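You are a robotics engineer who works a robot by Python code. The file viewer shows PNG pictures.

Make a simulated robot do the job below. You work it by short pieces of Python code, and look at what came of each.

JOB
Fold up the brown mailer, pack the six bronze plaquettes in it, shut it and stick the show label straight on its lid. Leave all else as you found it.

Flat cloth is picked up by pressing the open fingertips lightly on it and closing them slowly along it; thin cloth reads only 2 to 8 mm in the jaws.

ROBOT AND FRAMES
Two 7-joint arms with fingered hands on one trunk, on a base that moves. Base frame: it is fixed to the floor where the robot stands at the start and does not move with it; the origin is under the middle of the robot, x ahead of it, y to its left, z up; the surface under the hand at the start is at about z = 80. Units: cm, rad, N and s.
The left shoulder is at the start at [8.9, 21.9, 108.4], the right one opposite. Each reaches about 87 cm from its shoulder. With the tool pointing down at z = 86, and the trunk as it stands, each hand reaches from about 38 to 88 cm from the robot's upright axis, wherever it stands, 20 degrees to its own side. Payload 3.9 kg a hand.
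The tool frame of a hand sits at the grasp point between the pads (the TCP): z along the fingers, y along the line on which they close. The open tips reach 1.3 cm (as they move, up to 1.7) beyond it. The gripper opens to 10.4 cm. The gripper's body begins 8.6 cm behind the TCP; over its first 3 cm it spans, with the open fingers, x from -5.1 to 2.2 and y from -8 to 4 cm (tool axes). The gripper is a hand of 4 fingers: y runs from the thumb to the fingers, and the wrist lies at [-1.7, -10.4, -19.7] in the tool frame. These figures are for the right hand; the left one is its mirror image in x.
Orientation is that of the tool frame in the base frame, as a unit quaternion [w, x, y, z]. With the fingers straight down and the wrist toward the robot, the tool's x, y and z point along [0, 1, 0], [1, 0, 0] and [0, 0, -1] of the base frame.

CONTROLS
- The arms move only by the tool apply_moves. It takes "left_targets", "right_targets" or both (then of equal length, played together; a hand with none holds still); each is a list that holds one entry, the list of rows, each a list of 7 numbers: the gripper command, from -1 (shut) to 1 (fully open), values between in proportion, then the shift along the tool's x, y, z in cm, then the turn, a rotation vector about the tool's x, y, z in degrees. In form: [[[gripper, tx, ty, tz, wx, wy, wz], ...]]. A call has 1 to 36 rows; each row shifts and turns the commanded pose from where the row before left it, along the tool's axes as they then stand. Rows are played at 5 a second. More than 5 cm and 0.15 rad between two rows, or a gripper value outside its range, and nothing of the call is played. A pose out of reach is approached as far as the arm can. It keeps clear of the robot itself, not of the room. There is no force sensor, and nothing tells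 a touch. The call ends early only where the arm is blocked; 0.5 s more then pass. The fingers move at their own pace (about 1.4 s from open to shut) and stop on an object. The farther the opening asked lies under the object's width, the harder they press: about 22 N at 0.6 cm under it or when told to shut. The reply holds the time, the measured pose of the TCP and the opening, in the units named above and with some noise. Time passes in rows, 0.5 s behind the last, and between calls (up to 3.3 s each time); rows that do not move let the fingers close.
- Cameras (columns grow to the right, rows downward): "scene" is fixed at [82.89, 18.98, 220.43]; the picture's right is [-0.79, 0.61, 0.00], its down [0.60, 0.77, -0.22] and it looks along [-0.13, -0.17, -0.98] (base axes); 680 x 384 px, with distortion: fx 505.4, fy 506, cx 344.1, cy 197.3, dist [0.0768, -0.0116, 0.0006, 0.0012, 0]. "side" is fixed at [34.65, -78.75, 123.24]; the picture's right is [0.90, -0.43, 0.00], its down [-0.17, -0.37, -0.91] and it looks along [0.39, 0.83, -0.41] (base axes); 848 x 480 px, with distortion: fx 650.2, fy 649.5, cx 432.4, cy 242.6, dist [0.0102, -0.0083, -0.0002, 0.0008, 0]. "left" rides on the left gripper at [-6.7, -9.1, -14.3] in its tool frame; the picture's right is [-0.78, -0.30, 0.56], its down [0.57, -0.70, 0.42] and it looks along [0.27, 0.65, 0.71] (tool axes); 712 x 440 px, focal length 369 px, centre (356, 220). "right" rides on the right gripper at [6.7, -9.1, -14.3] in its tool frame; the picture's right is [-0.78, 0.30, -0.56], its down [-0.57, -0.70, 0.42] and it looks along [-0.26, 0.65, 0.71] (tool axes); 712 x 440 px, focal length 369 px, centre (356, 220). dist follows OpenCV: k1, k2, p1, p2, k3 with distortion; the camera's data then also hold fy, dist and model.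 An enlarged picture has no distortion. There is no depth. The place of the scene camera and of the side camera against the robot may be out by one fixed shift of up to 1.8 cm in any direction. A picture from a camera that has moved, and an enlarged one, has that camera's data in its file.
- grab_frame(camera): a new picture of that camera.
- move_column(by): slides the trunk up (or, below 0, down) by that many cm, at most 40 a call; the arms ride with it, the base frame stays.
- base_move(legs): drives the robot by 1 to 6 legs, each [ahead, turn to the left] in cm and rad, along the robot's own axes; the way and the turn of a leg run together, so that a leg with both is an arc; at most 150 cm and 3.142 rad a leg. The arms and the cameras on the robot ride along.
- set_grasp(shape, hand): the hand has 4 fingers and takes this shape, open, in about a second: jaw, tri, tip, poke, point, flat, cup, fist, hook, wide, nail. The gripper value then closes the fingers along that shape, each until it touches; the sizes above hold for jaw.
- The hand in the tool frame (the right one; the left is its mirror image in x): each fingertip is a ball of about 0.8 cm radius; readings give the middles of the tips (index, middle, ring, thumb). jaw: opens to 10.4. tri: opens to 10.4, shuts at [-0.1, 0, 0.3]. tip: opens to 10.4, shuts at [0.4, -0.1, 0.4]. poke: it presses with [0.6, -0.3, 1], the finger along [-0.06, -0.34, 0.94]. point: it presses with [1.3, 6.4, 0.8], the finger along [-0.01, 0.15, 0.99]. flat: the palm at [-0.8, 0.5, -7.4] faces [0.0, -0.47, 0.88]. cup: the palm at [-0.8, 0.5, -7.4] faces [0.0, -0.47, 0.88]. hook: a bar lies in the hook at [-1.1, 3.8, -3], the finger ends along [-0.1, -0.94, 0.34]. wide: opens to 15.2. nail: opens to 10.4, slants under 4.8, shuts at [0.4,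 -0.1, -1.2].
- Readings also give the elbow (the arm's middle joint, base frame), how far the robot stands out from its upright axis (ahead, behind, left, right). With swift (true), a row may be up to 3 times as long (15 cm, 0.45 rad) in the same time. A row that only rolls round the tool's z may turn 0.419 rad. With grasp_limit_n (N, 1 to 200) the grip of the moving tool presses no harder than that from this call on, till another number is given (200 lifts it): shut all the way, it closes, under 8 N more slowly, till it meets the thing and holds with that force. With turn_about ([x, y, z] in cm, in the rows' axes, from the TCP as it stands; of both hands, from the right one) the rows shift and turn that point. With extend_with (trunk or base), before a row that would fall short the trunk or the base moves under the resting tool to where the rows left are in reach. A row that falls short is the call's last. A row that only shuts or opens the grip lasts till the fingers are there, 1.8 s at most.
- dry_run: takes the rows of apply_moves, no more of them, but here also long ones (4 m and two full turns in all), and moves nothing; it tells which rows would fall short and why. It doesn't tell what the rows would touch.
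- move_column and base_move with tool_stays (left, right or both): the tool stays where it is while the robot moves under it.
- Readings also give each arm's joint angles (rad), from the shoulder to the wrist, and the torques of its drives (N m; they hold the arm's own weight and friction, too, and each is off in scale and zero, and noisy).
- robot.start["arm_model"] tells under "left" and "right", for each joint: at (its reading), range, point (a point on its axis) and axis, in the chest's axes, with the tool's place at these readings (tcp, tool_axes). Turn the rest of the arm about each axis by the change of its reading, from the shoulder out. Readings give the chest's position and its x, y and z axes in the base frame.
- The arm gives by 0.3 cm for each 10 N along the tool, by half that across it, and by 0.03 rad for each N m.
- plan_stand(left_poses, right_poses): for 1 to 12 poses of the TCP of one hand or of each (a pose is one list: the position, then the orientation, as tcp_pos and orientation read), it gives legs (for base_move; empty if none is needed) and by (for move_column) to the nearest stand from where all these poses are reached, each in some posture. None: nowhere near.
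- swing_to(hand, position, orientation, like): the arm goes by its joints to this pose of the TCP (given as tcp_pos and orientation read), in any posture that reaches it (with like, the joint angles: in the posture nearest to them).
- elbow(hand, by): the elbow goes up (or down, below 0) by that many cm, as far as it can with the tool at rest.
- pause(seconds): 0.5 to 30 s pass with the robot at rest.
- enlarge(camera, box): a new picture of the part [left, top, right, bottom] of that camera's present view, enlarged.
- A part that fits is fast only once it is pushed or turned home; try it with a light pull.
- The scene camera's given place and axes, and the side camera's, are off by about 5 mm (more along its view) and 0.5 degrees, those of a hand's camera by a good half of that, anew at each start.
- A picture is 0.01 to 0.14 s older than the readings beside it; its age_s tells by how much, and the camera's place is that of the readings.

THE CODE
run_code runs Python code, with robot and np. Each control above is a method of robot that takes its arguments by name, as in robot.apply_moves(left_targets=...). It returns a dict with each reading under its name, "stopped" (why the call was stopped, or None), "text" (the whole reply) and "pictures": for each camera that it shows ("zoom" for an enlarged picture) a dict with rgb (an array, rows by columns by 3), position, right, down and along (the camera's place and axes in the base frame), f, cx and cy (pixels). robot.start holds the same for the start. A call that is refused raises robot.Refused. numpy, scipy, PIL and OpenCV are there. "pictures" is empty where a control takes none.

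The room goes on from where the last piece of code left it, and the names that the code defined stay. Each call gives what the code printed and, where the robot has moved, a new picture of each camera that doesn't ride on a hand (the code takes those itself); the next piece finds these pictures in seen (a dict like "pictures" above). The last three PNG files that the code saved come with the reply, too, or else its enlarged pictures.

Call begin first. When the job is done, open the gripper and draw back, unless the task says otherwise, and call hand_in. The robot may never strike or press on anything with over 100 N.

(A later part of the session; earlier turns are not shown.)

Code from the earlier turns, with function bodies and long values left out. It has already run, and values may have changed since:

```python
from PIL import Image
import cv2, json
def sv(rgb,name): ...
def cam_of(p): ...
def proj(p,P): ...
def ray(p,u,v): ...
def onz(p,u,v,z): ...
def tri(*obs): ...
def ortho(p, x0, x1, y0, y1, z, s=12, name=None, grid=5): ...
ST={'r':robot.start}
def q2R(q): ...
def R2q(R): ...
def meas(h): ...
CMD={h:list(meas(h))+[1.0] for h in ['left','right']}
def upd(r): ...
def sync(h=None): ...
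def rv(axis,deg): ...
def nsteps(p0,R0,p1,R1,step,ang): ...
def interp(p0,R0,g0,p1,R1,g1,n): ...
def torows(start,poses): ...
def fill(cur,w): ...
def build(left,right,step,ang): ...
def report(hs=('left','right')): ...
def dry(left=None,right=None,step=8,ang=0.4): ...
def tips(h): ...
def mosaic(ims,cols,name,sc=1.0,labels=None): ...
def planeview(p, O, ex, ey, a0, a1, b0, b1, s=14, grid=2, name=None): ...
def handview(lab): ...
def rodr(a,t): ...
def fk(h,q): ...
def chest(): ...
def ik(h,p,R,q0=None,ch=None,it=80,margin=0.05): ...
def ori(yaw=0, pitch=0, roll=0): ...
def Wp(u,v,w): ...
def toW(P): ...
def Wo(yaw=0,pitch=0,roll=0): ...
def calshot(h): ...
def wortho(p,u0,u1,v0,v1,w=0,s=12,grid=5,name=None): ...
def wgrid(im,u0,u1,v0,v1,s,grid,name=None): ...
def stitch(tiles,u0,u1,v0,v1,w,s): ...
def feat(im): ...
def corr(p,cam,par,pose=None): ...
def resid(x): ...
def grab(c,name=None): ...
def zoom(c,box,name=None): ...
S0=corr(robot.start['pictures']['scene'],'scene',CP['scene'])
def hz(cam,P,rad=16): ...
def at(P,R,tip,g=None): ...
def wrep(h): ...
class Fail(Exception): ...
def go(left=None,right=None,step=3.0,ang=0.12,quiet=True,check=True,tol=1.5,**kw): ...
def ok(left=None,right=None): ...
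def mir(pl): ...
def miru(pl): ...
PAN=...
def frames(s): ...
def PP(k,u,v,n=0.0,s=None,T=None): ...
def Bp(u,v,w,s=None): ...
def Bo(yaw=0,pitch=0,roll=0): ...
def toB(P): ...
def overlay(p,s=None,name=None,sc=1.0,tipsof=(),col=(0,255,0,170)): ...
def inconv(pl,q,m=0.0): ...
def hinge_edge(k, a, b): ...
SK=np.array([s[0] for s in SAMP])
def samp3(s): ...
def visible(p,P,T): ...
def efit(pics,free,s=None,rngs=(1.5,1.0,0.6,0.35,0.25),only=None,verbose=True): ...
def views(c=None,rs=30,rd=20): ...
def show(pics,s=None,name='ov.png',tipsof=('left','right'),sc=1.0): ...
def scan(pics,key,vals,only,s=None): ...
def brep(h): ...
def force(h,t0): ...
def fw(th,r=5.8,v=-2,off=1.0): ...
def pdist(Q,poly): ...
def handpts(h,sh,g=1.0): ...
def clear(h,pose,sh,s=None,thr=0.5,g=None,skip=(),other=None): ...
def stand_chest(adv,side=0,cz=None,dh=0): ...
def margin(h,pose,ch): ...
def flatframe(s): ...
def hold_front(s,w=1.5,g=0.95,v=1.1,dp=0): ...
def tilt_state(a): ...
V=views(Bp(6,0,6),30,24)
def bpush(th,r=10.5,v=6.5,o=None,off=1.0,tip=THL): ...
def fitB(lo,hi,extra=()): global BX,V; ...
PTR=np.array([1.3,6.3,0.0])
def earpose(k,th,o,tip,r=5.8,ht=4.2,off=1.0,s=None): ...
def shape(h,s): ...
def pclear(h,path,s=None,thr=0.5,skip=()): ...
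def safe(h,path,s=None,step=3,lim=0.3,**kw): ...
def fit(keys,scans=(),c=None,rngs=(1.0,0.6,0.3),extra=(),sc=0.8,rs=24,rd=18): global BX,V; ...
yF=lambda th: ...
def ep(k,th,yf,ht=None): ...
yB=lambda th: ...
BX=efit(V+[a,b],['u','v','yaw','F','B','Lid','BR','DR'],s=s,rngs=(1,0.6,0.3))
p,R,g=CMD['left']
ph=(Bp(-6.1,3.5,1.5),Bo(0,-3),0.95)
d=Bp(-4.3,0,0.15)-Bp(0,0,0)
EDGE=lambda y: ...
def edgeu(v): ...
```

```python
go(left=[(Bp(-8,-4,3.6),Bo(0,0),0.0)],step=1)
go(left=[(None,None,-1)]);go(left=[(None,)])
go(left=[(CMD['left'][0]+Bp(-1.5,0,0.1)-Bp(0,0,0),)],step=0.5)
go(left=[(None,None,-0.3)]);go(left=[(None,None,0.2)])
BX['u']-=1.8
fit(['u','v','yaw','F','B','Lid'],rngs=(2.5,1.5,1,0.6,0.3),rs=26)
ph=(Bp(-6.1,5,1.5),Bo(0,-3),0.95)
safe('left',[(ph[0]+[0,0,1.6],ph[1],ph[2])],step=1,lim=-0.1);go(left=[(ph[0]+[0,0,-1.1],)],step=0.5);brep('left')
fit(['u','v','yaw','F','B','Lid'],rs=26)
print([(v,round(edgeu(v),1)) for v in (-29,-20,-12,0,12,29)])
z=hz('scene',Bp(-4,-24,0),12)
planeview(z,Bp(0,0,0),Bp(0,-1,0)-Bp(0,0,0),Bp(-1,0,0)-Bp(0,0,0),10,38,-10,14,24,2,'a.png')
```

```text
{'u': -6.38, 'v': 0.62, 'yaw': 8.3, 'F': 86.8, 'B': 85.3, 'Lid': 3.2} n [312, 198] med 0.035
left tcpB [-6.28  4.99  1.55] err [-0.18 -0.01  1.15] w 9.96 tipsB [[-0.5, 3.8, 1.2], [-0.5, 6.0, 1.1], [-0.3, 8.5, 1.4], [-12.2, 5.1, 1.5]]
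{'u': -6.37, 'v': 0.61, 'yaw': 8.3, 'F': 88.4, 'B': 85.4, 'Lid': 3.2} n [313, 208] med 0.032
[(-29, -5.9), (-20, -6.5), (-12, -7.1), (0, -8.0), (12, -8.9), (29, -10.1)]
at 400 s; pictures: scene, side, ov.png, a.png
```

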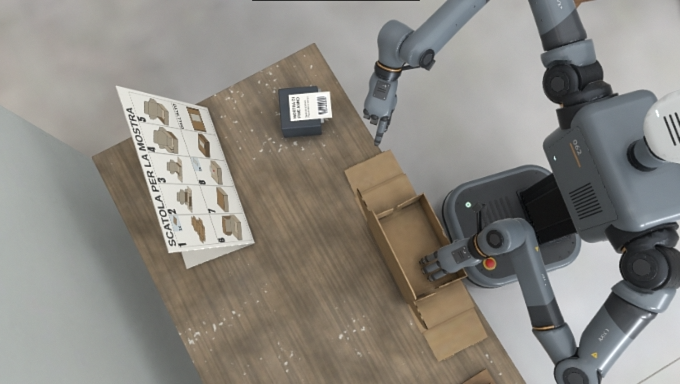

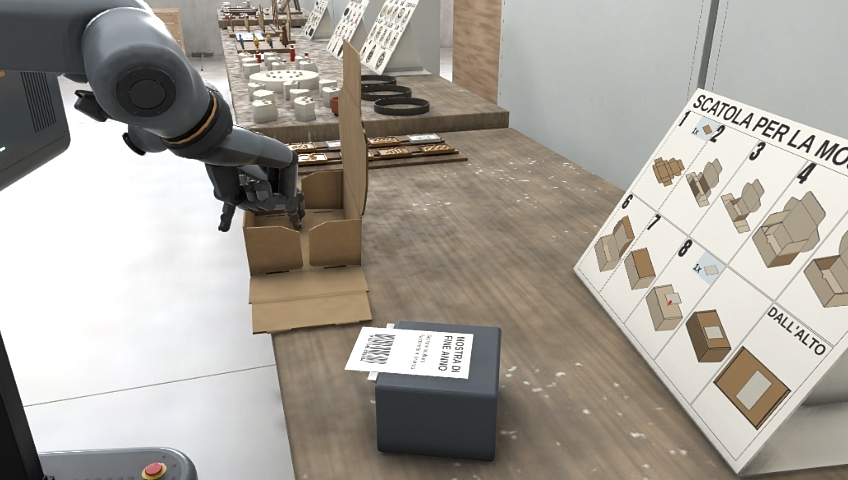

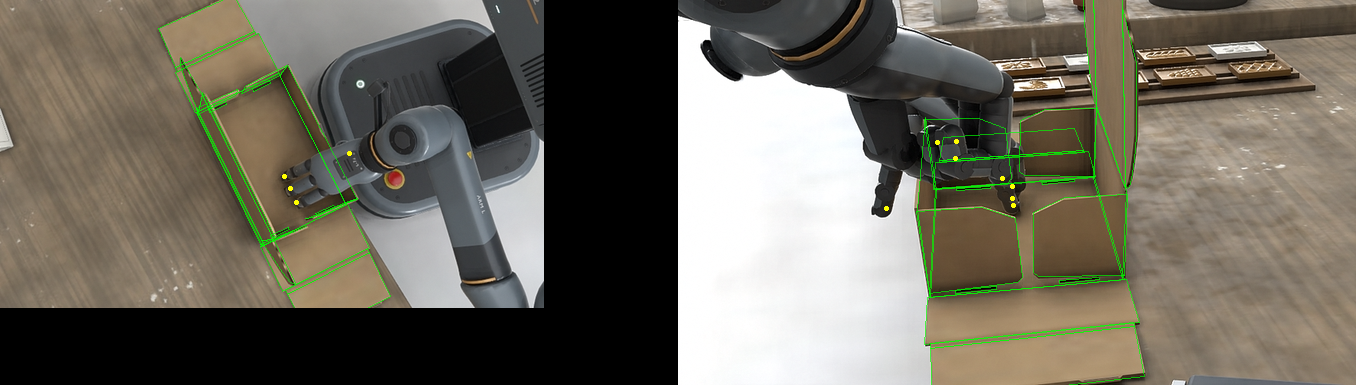

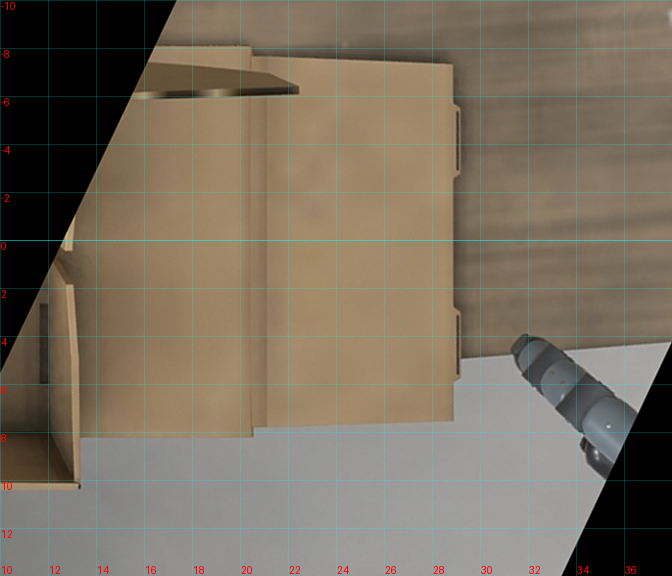

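```python
import inspect
EDGE=lambda y:48.6+0.1355*y
def sidept(sg,th,u,r=14.0,off=1.0):
    t=np.radians(th);return Bp(u,sg*(12.45+r*np.cos(t)+off*np.sin(t)),0.17+r*np.sin(t)-off*np.cos(t))
Rr=Bo(35,55)
pre=[at(Bp(-10,-28,8),Bo(45,30),PTR),at(Bp(-12,-29,2),Rr,PTR),at(Bp(-11,-29,-2.2),Rr,PTR),at(Bp(-6.6,-26.5,-2.0),Rr,PTR)]
print(pclear('right',pre),ok(right=pre))
up=[at(sidept(-1,th,u),Bo(35+max(0,th-30)*0.3,55-max(0,th-30)*0.3),PTR) for th,u in [(0,-6.6),(8,-6.6),(15,-6),(25,-5),(40,-4.5),(55,-4.5),(70,-4.5),(85,-4.5)]]
for th,ps in zip((0,8,15,25,40,55,70,85),up):
    st=dict(BX);st['R1']=th;print(th,clear('right',ps,'point',st,other=('left',CMD['left'],'jaw')))
print(ok(right=pre+up))
```

```text
{'idx-R3': 0.4} OK
0 {'idx-R3': -0.4, 'idxTip-R3': 0.0}
8 {'idx-R3': -0.3, 'idxTip-R3': 0.0}
15 {'idx-R3': -0.6, 'idxTip-R3': 0.0}
25 {'idx-R3': -0.4, 'idxTip-R3': 0.0}
40 {'idxTip-R3': 0.0, 'idx-R3': -0.0}
55 {'idxTip-R3': 0.0, 'idx-R3': 0.2}
70 {'idxTip-R3': 0.0, 'idx-R3': 0.4}
85 {'idxTip-R3': 0.0}
OK
at 400 s; pictures: scene, side
```

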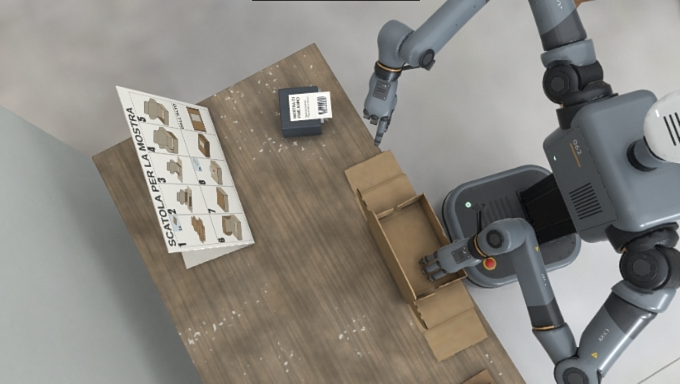

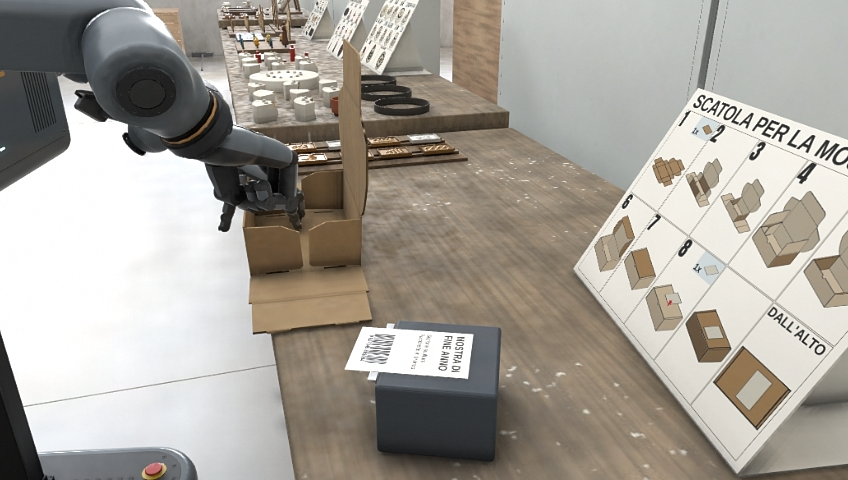

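```python
go(right=pre[:3],step=2);go(right=pre[3:],step=1);brep('right')
go(right=up[:5],step=0.7);brep('right')
fit(['u','v','yaw','R1','R2','R3'],[('R1',10,60,['R1','R2','R3'])],c=Bp(0,-10,5),rs=22)
```

```text
right tcpB [ -8.87 -29.8   -7.11] err [-0.05 -0.16  0.05] w 9.6 tipsB [[-6.7, -26.6, -2.1], [-12.3, -33.5, -4.4], [-11.7, -35.5, -4.3], [-10.2, -28.5, -3.2]]
right tcpB [ -6.75 -27.32   3.45] err [ 0.   -0.09  0.01] w 9.6 tipsB [[-4.5, -23.9, 8.3], [-9.9, -31.2, 6.4], [-9.2, -33.1, 6.5], [-8.0, -25.9, 7.4]]
{'u': -6.07, 'v': 0.63, 'yaw': 9.2, 'R1': 8.0, 'R2': 6.6, 'R3': 7.8} n [214, 214] med 0.056
at 412 s; pictures: scene, side, ov.png
```

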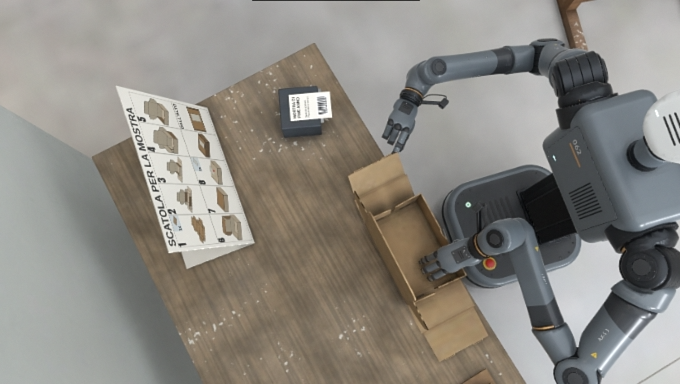

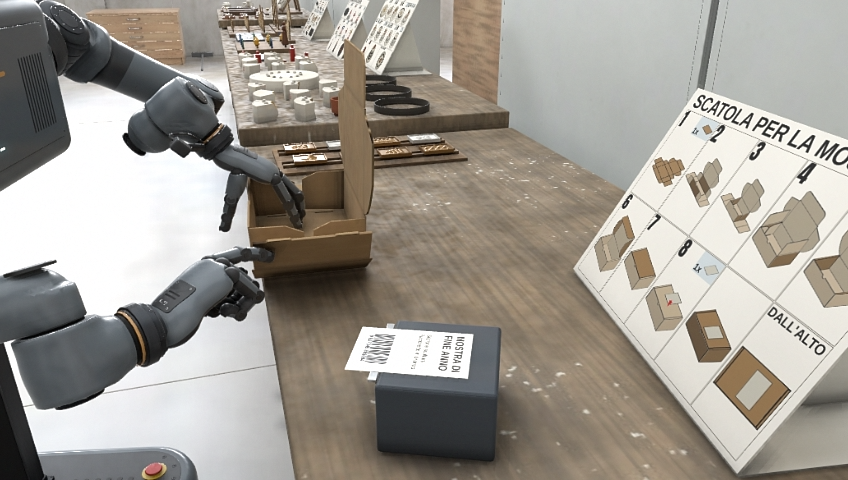

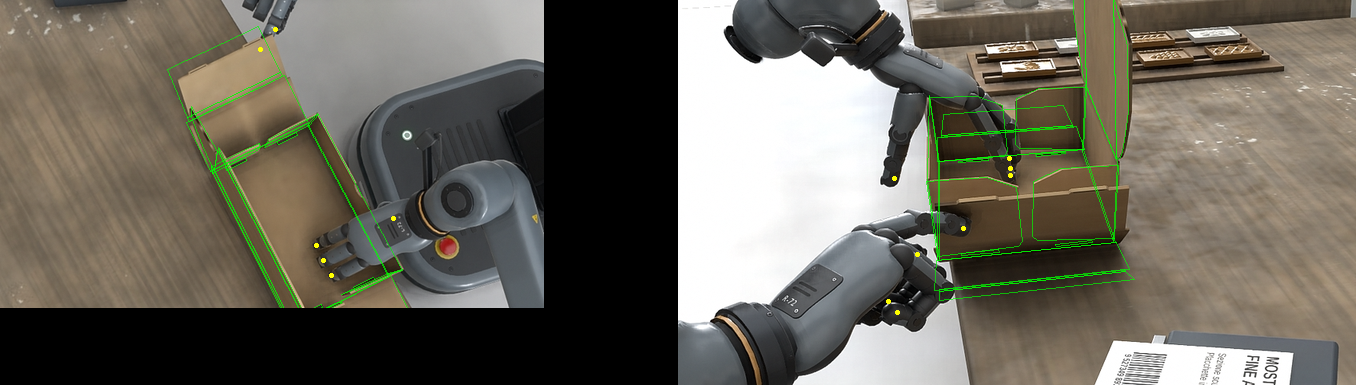

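```python
def score_fn(pics,only):
    imgs=[cv2.GaussianBlur(np.log(np.asarray(p['rgb']).astype(np.float32)+12),(0,0),2.0) for p in pics]
    Gs=[(cv2.Sobel(i,-1,1,0)/8,cv2.Sobel(i,-1,0,1)/8) for i in imgs];mk=np.isin(SK,only)
    def f(s):
        P,Dv,T=samp3(s);tot=0;P=P[mk];Dv=Dv[mk]
        for p,(gx,gy) in zip(pics,Gs):
            uv=proj(p,P);t=proj(p,P+0.2*Dv)-uv;t/=np.linalg.norm(t,axis=1,keepdims=True)+1e-9;H,W=gx.shape[:2]
            m=(uv[:,0]>1)&(uv[:,0]<W-2)&(uv[:,1]>1)&(uv[:,1]<H-2)
            i=uv[m].round().astype(int);g=gx[i[:,1],i[:,0]]*(-t[m,1:2])+gy[i[:,1],i[:,0]]*t[m,0:1]
            tot+=np.minimum(np.abs(g.mean(1))+1.5*np.abs(g[:,0]-g[:,2]),0.03).sum()
        return tot
    return f
def scanside(pics,S,r1,r3,s=None):
    s=dict(s or BX);f=score_fn(pics,[S+'1',S+'2',S+'3']);best=[]
    for a in np.arange(r1[0],r1[1]+.1,2):
        for b in np.arange(r3[0],r3[1]+.1,2.5):
            s.update({S+'1':float(a),S+'2':float(b/2),S+'3':float(b/2)});best.append((f(s),a,b))
    _,a,b=max(best);s.update({S+'1':float(a),S+'2':float(b/2),S+'3':float(b/2)});return s
def fitside(S,r1,r3,keys=(),rs=16,rd=14,extra=(),sc=0.8):
    global BX,V
    V=views(Bp(0,(1 if S=='L' else -1)*12,6),rs,rd)+list(extra)
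    BX=efit(V,['u','v','yaw'],only=[k for k in PAN if k[0]!=S],rngs=(1,0.5,0.3),verbose=False)
    s=scanside(V,S,r1,r3);BX=efit(V,['u','v','yaw',S+'1',S+'2',S+'3']+list(keys),s=s,rngs=(0.5,0.3));show(V,sc=sc)
fitside('R',(10,50),(0,60),['F','B','Lid','FR','BR'],sc=1)
```

```text
{'u': -5.97, 'v': 0.61, 'yaw': 9.6, 'R1': 32.0, 'R2': 13.0, 'R3': 4.5, 'F': 88.4, 'B': 85.6, 'Lid': 3.0, 'FR': 90.8, 'BR': 91.4} n [183, 184] med 0.031
at 412 s; pictures: ov.png
```

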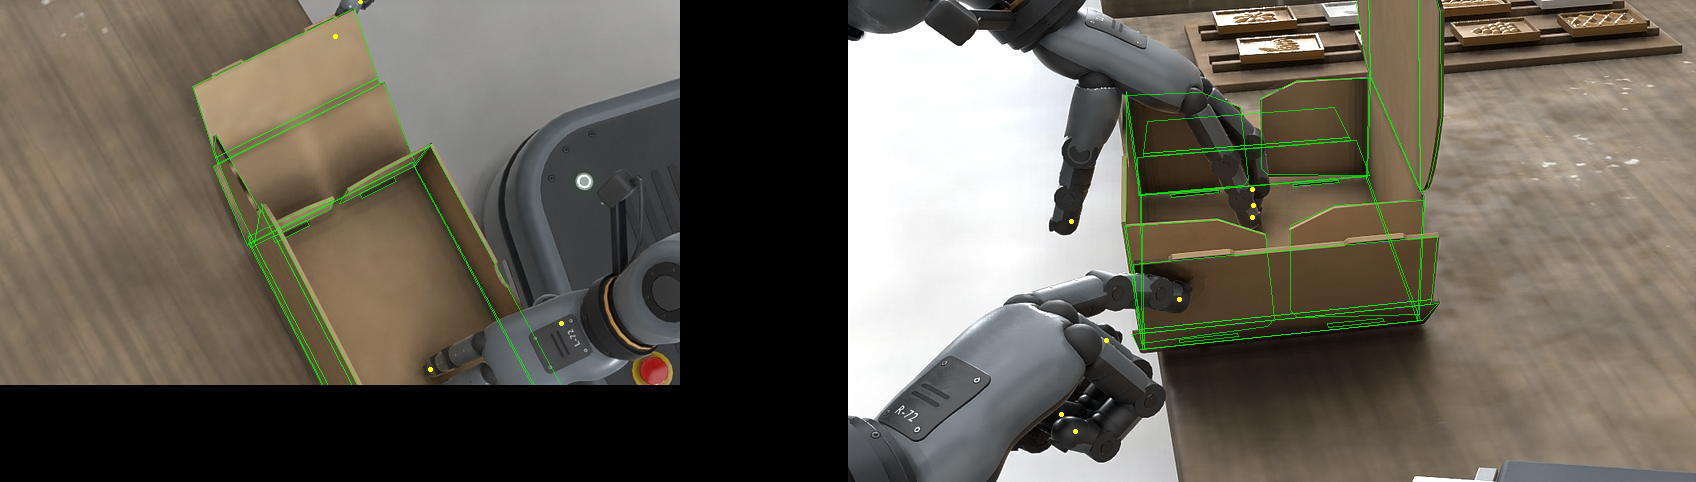

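```python
up=[at(sidept(-1,th,u),Bo(35+max(0,th-30)*0.3,55-max(0,th-30)*0.3),PTR) for th,u in [(50,-4),(60,-3.5),(70,-3),(80,-3),(90,-3),(98,-3)]]
go(right=up,step=0.7);brep('right')
fitside('R',(70,96),(0,60),['F','B','Lid'],sc=1)
```

```text
right tcpB [ -4.96 -16.54  10.52] err [-0.08 -0.05 -0.08] w 9.6 tipsB [[-3.1, -11.6, 14.0], [-6.2, -20.2, 14.8], [-4.9, -21.8, 15.0], [-5.9, -14.6, 14.3]]
{'u': -6.05, 'v': 1.07, 'yaw': 9.7, 'R1': 86.8, 'R2': 7.3, 'R3': 14.0, 'F': 88.4, 'B': 84.9, 'Lid': 3.9} n [129, 85] med 0.031
at 417 s; pictures: scene, side, ov.png
```

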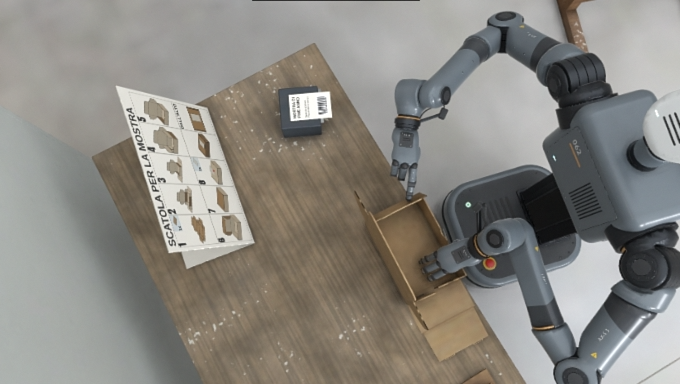

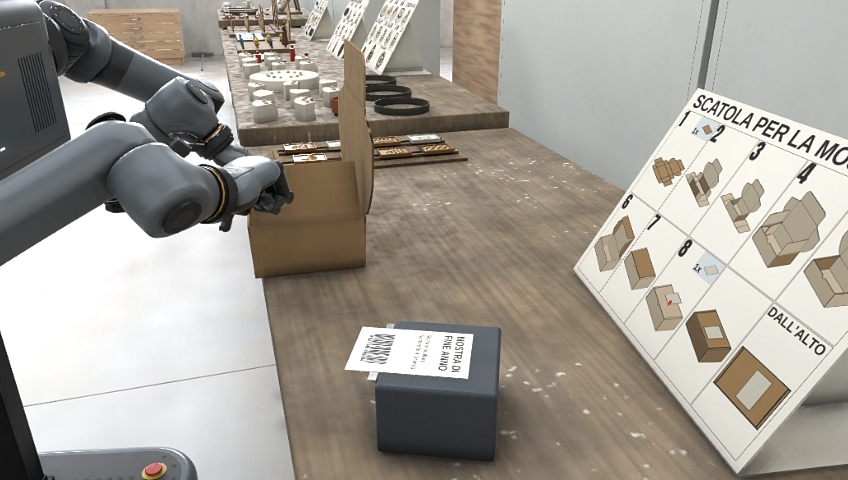

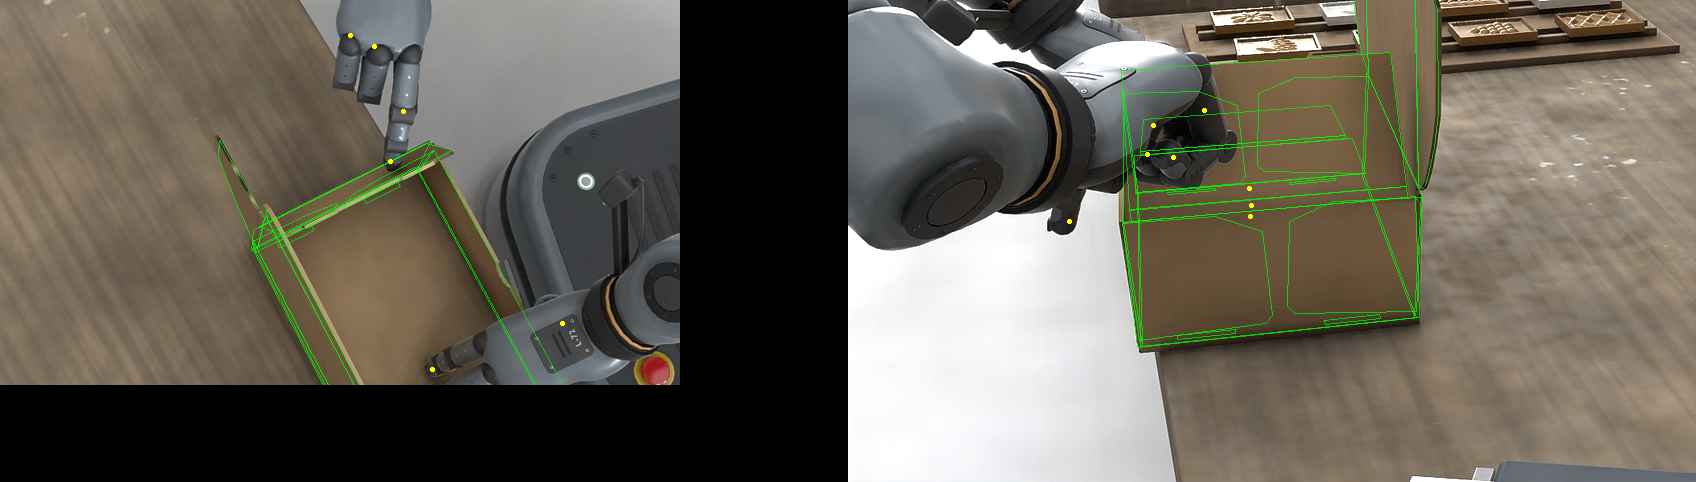

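```python
go(right=[at(sidept(-1,th,-3),Bo(50,38),PTR) for th in (85,70,55,42)]+[at(Bp(-4,-31,13),Bo(60,30),PTR)],step=1.5)
shape('right','jaw')
fitside('R',(40,80),(0,40),['F','B','Lid'])
def rollpose(S,phi,r=5.3,ht=4.2,a1=90,u=None,squeeze=0.0,toff=1.15):
    sg=1 if S=='L' else -1;h='left' if S=='L' else 'right';u=-1.0 if u is None else u
    def fing(ph):
        st=dict(BX);st.update({S+'1':a1,S+'2':ph/2,S+'3':ph/2});return toB(PP(S+'3',u,sg*(21.1+r),-1.1,st)),st
    f,st=fing(phi);t=np.array([u,sg*(12.45+toff),ht])
    if phi<90: t=t+f-fing(90)[0]
    d=f-t;L=np.linalg.norm(d);pitch=np.degrees(np.arctan2(d[2],-sg*d[1]))
    R=Bo(-sg*90,pitch);g=np.clip((L-1.65-squeeze)/10.4*2-1,-1,1)
    return (Bp(*((f+t)/2))-R@np.array([0,0,0.35]),R,float(g)),st,pitch
for phi in (0,30,60,90,110,130,150,165,180):
    ps,st,pt=rollpose('R',phi,ht=4.2 if phi<130 else 4.2-(phi-130)*0.028);print(phi,round(pt),round(ps[2],2),toB(ps[0]),clear('right',ps,'jaw',st,other=('left',CMD['left'],'jaw')))
```

```text
{'u': -5.99, 'v': 0.63, 'yaw': 9.8, 'R1': 55.0, 'R2': 2.7, 'R3': -0.2, 'F': 88.3, 'B': 85.5, 'Lid': 3.2} n [177, 94] med 0.035
0 38 0.39 [ -1.   -17.24  11.64] {'midTip-R3': 0.1, 'idxTip-R3': 0.2, 'mid-R3': 0.3, 'ringTip-R3': 0.4}
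30 38 0.39 [ -1.   -14.26  11.45] {'midTip-R3': 0.1, 'idxTip-R3': 0.2, 'ringTip-R3': 0.5}
60 38 0.39 [ -1.   -11.75   9.85] {'midTip-R3': 0.1, 'idxTip-R3': 0.1, 'ringTip-R3': 0.5}
90 38 0.39 [ -1.   -10.35   7.23] {'midTip-R3': 0.1, 'idxTip-R3': 0.1, 'thTip-R1': 0.3, 'ringTip-R3': 0.4}
110 27 0.21 [ -1.   -10.22   6.28] {'midTip-R3': 0.1, 'idxTip-R3': 0.1, 'thTip-R1': 0.3, 'ringTip-R3': 0.4}
130 14 -0.02 [ -1.   -10.41   5.37] {'midTip-R3': 0.1, 'idxTip-R3': 0.1, 'thTip-R1': 0.2, 'ringTip-R3': 0.3}
150 7 -0.27 [ -1.   -10.93   4.3 ] {'midTip-R3': 0.1, 'idxTip-R3': 0.1, 'thTip-R1': 0.2, 'ringTip-R3': 0.2}
165 2 -0.49 [ -1.   -11.47   3.65] {'midTip-R3': 0.1, 'idxTip-R3': 0.1, 'thTip-R1': 0.2, 'ringTip-R3': 0.2}
180 0 -0.75 [ -1.   -12.13   3.16] {'ringTip-R3': 0.1, 'midTip-R3': 0.1, 'idxTip-R3': 0.1, 'thTip-R1': 0.2, 'idxTip-FR': 0.4, 'ringTip-BR': 0.4, 'midTip-BR': 0.4}
at 422 s; pictures: scene, side, ov.png
```

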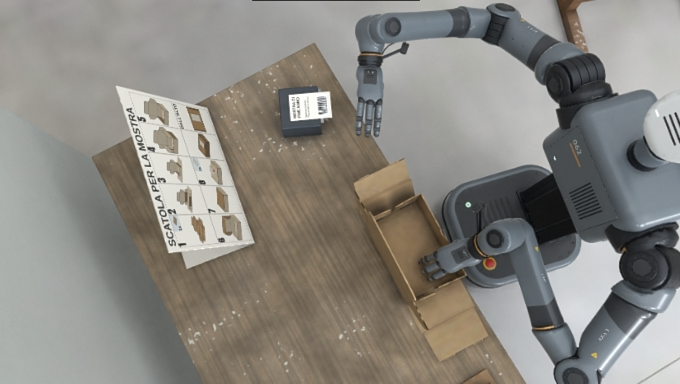

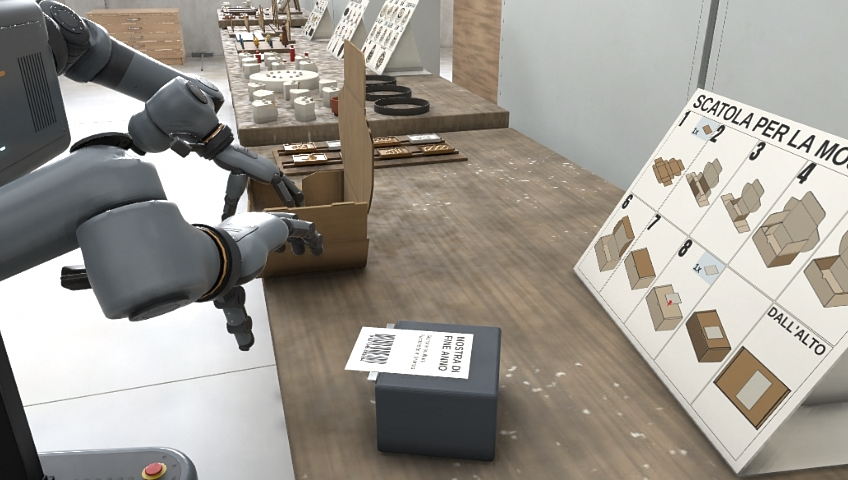

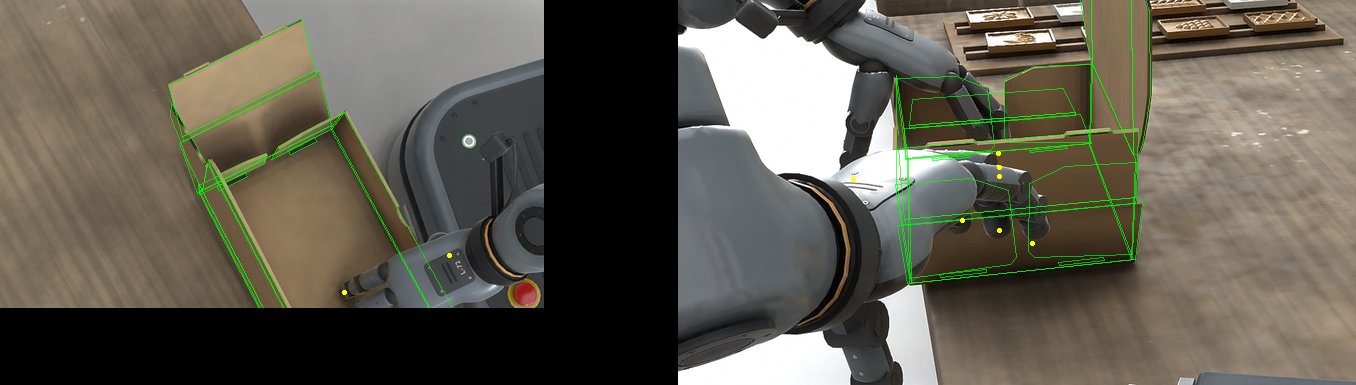

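```python
def rollpose(S,phi,r=5.3,ht=None,a1=90,u=-1.0,squeeze=0.0,toff=1.15):
    sg=1 if S=='L' else -1
    if ht is None: ht=4.2 if phi<130 else 4.2-(phi-130)*0.028
    def fing(ph,a):
        st=dict(BX);st.update({S+'1':a,S+'2':ph/2,S+'3':ph/2});return toB(PP(S+'3',u,sg*(21.1+r),-1.1,st)),st
    f,st=fing(phi,a1);t=np.array([u,sg*(12.45+toff),ht])
    if phi<90: t=t+f-fing(90,90)[0]
    d=f-t;L=np.linalg.norm(d);pitch=np.degrees(np.arctan2(d[2],-sg*d[1]))
    R=Bo(-sg*90,pitch);g=np.clip((L-1.65-squeeze)/10.4*2-1,-1,1)
    return (Bp(*((f+t)/2))-R@np.array([0,0,0.35]),R,float(g)),st,pitch
p0=rollpose('R',0,a1=42)[0]
pre=[(p0[0]+Bp(0,-3,1)-Bp(0,0,0),p0[1],p0[2]),p0]
print(pclear('right',pre))
path=[rollpose('R',ph,a1=a)[0] for a,ph in [(55,0),(65,5),(75,10),(85,18),(90,30),(90,45),(90,60),(90,75)]]
print(ok(right=pre+path+[rollpose('R',ph)[0] for ph in (90,120,150,180)]))
safe('right',pre,step=2,lim=0)
go(right=path,step=0.7);brep('right')
fitside('R',(80,96),(50,110),['F','B','Lid'],sc=1)
```

```text
{}
OK
right tcpB [ -0.98 -10.69   8.66] err [0.02 0.19 0.03] w 7.15 tipsB [[-2.1, -7.0, 11.2], [0.2, -6.9, 11.1], [2.4, -7.1, 11.3], [-1.0, -14.1, 5.6]]
{'u': -6.03, 'v': -0.06, 'yaw': 10.3, 'R1': 94.2, 'R2': 35.8, 'R3': 36.7, 'F': 87.8, 'B': 85.8, 'Lid': 3.0} n [100, 94] med 0.041
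at 431 s; pictures: scene, side, ov.png
```

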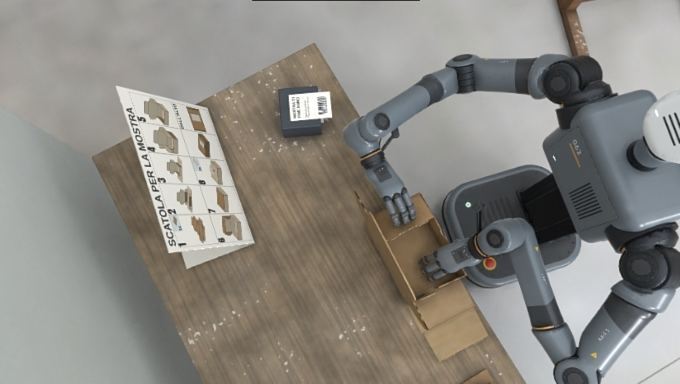

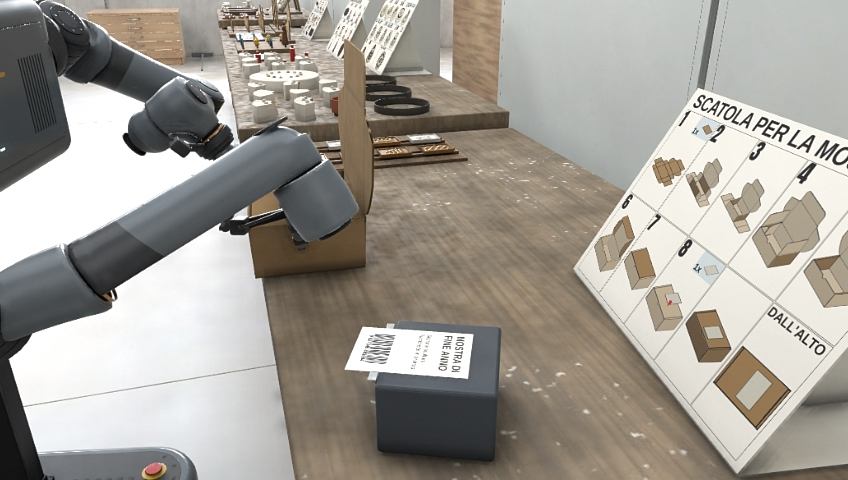

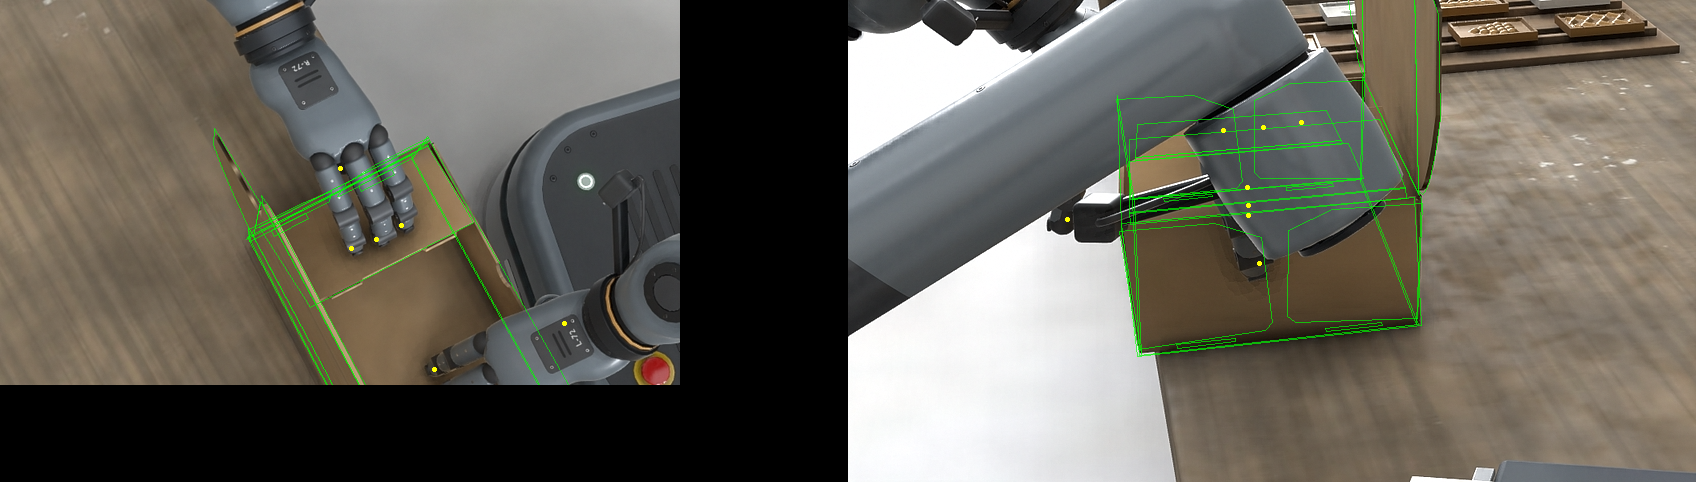

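```python
def widepose(S=None):
    global BX
    Vw=[hz('scene',Bp(0,6,0),24),hz('scene',Bp(0,-6,0),24)]
    BX=efit(Vw,['u','v','yaw'],only=[k for k in PAN if k[0]!=S and k in('base','L1','L3','R1','R3','F','FL','FR','BL','BR')],rngs=(1.2,0.6,0.3));return Vw
BX['v']=0.6;BX['R1']=90
Vw=widepose('R')
a=grab('right');b=grab('left')
BX=efit(V+Vw,['R1','R2','R3'],rngs=(0.6,0.3));brep('right')
mosaic([overlay(Vw[0]),overlay(V[0]),a['rgb'],b['rgb']],2,'a.png',0.9)
```

```text
{'u': -6.0, 'v': 0.66, 'yaw': 9.7} n [123, 92] med 0.04
{'R1': 90.9, 'R2': 36.8, 'R3': 34.3} n [93, 88, 240, 192] med 0.06
right tcpB [ -0.97 -10.73   8.66] err [0.02 0.19 0.03] w 7.15 tipsB [[-2.1, -7.1, 11.2], [0.2, -7.0, 11.1], [2.4, -7.2, 11.3], [-1.0, -14.1, 5.6]]
at 431 s; pictures: a.png
```

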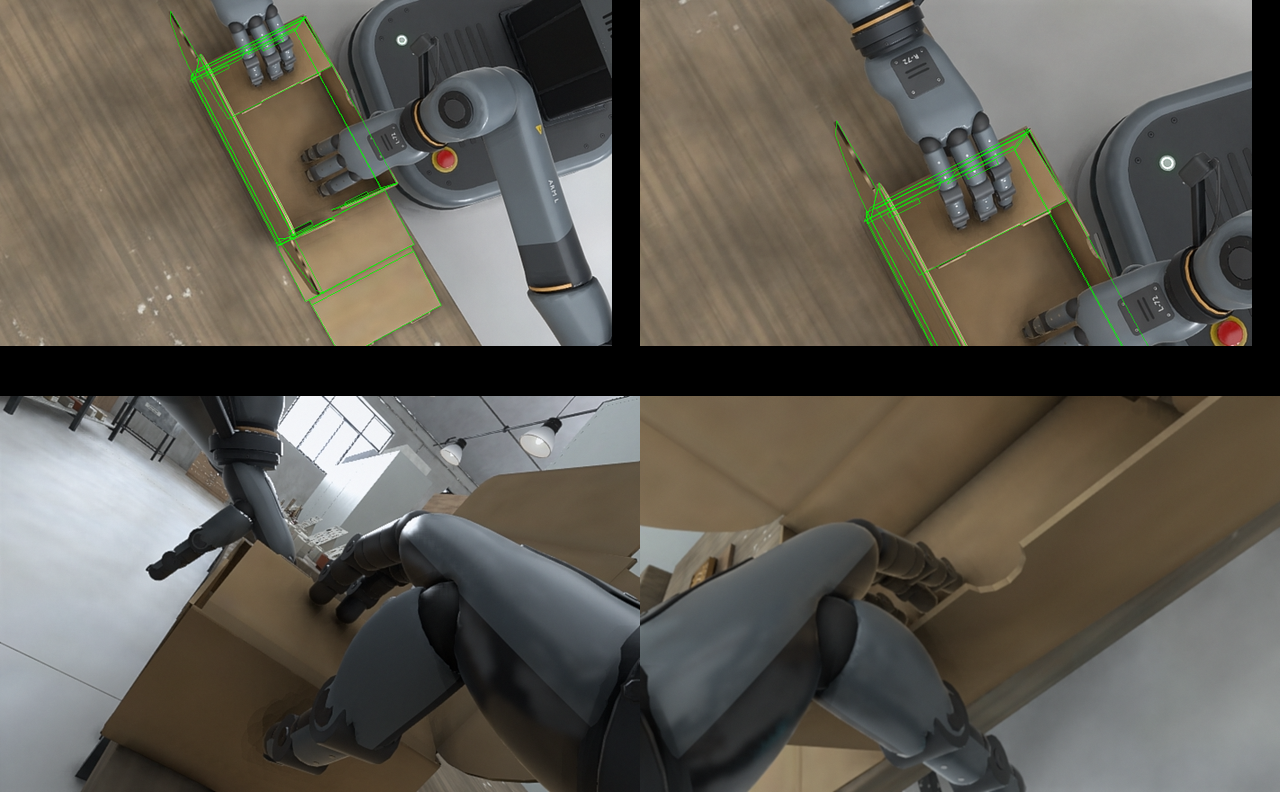

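```python
def rows_go(h,poses,**kw):
    # one or more rows per pose, grip changes only at the pose
    go(**{h:poses},step=4.9,ang=0.145,**kw)
go(right=[rollpose('R',ph)[0] for ph in (82,90)],step=0.7)
rows_go('right',[rollpose('R',ph)[0] for ph in (98,106,114,122,130,137)],grasp_limit_n=25);brep('right')
Vw=widepose('R');V=views(Bp(0,-10,6),12,12)
s=dict(BX);s.update(R1=90,R2=67,R3=67);BX=efit(V,['R1','R2','R3','F','B'],s=s,rngs=(1,0.6,0.3))
mosaic([V[0]['rgb'],overlay(V[0]),grab('right')['rgb'],V[1]['rgb']],2,'a.png',0.8)
```

```text
right tcpB [ -1.09 -10.45   5.02] err [-0.09  0.11  0.05] w 4.66 tipsB [[-2.1, -7.2, 5.3], [0.1, -7.1, 5.3], [2.1, -7.5, 5.5], [-1.1, -13.2, 4.1]]
{'u': -5.92, 'v': 0.68, 'yaw': 9.9} n [123, 92] med 0.037
{'R1': 91.7, 'R2': 52.1, 'R3': 74.3, 'F': 86.5, 'B': 85.8} n [90, 130] med 0.049
at 434 s; pictures: scene, side, a.png
```

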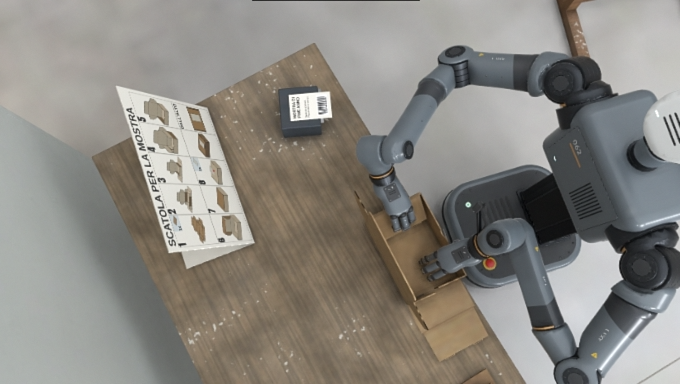

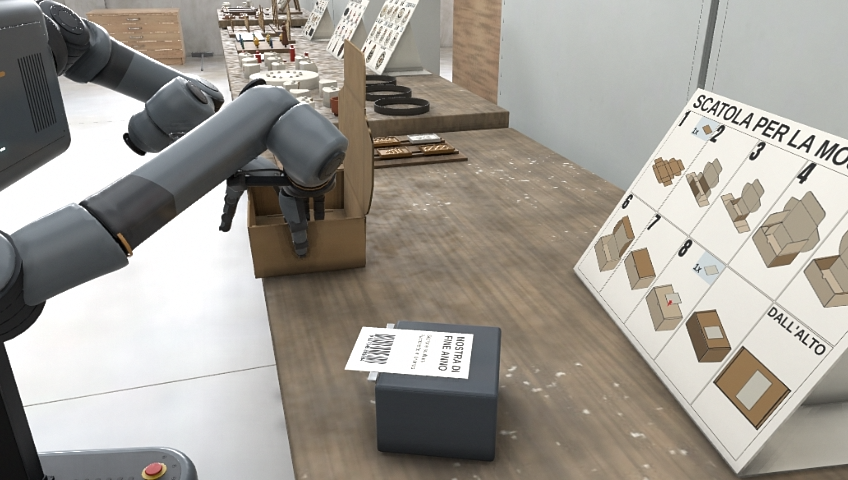

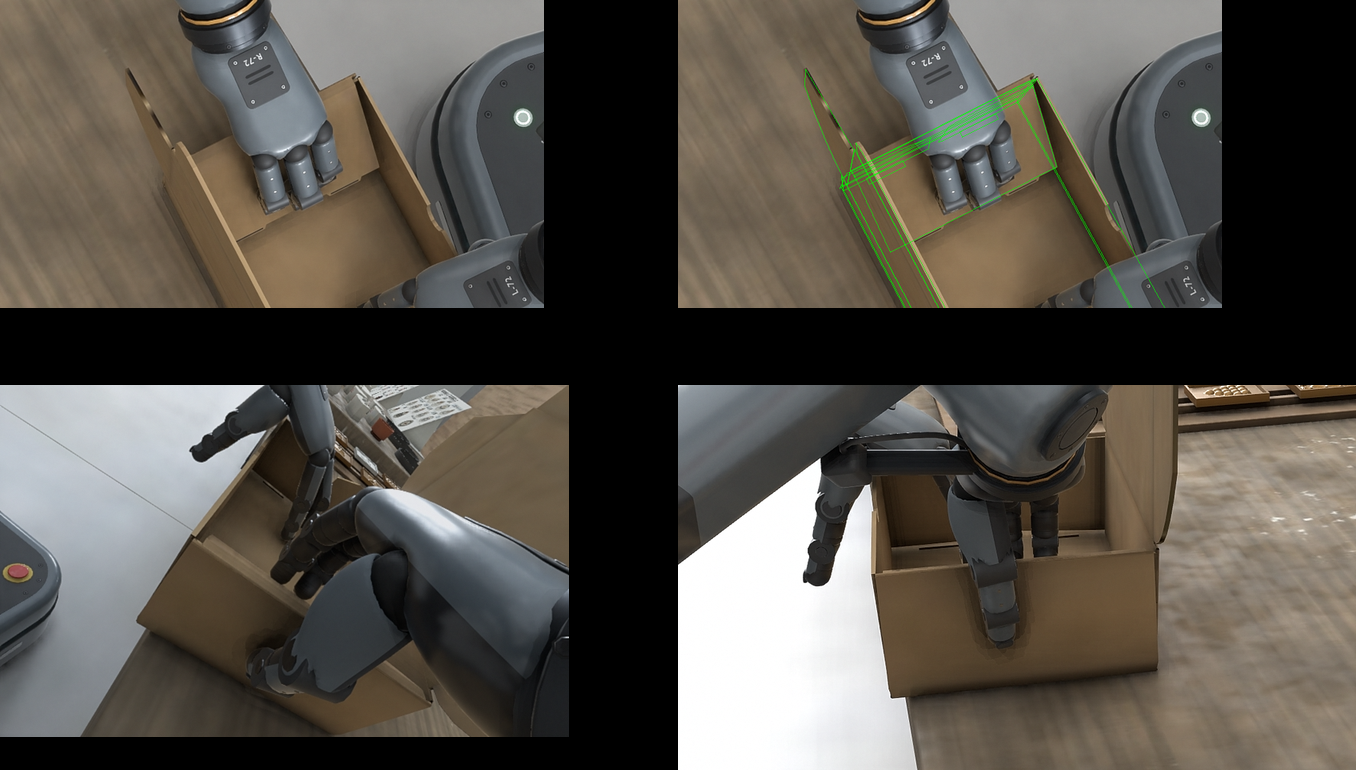

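```python
rows_go('right',[rollpose('R',ph,toff=1.2)[0] for ph in (145,152,159,166,173,180)]);brep('right')
go(right=[(None,None,-0.88)]);go(right=[(None,)]);brep('right');print(ST['r']['right_fingertips'])
V=views(Bp(0,-10,4),11,12)
mosaic([V[0]['rgb'],V[1]['rgb']],2,'a.png',0.9)
```

```text
right tcpB [ -1.15 -11.81   3.41] err [-0.15  0.34  0.25] w 3.05 tipsB [[-2.0, -9.4, 3.0], [-0.1, -9.3, 3.0], [2.0, -9.4, 3.4], [-1.2, -13.4, 3.2]]
right tcpB [ -1.15 -11.81   3.4 ] err [-0.15  0.34  0.24] w 2.65 tipsB [[-2.0, -9.6, 3.0], [-0.1, -9.5, 3.2], [2.0, -9.7, 3.4], [-1.2, -13.2, 3.4]]
[[0.87, 2.21, 0.41], [-1.11, 2.26, 0.22], [-3.12, 2.07, 0.0], [0.05, -1.38, 0.01]]
at 437 s; pictures: scene, side, a.png
```

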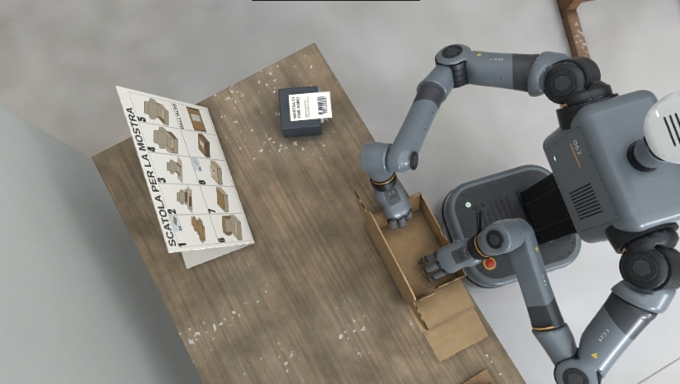

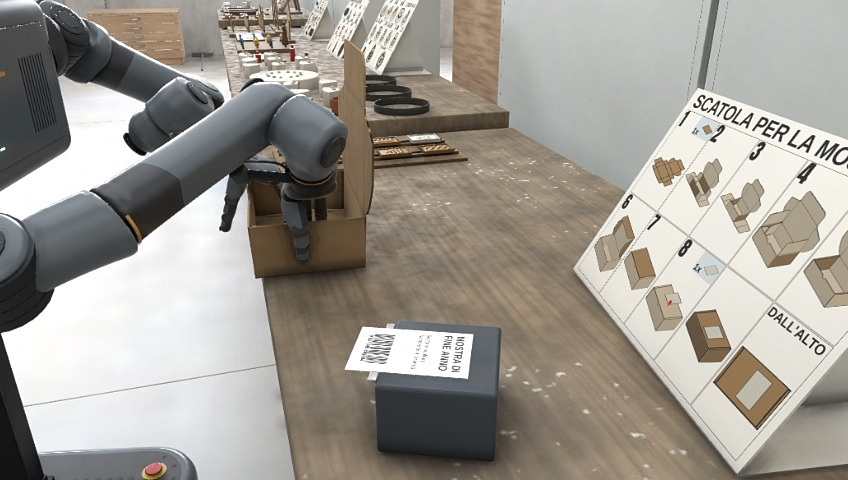

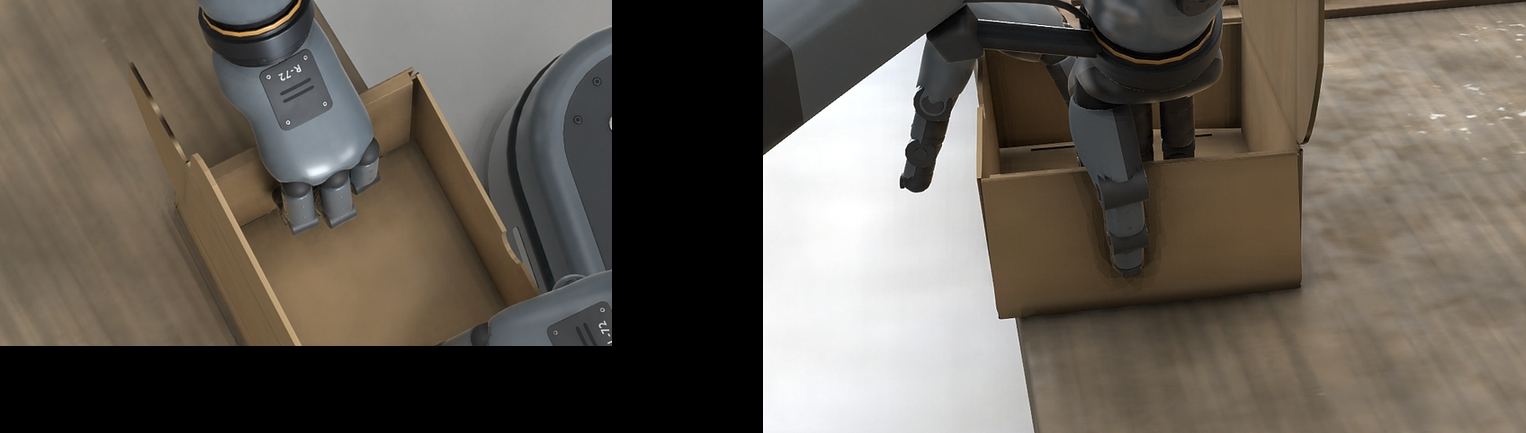

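```python
a=hz('scene',Bp(0,-10,2),7);b=grab('left');c=grab('right')
s=dict(BX);s.update(R1=91,R2=75,R3=88);BX=efit(V+[a],['R1','R2','R3','F','B'],s=s,rngs=(0.8,0.5,0.3))
mosaic([Image.fromarray(a['rgb']).resize((1020,577),Image.LANCZOS),c['rgb'],overlay(a,sc=1.5),b['rgb']],2,'a.png',0.8)
```

```text
{'R1': 91.7, 'R2': 63.1, 'R3': 98.1, 'F': 86.4, 'B': 85.8} n [90, 129, 73] med 0.047
at 437 s; pictures: a.png
```

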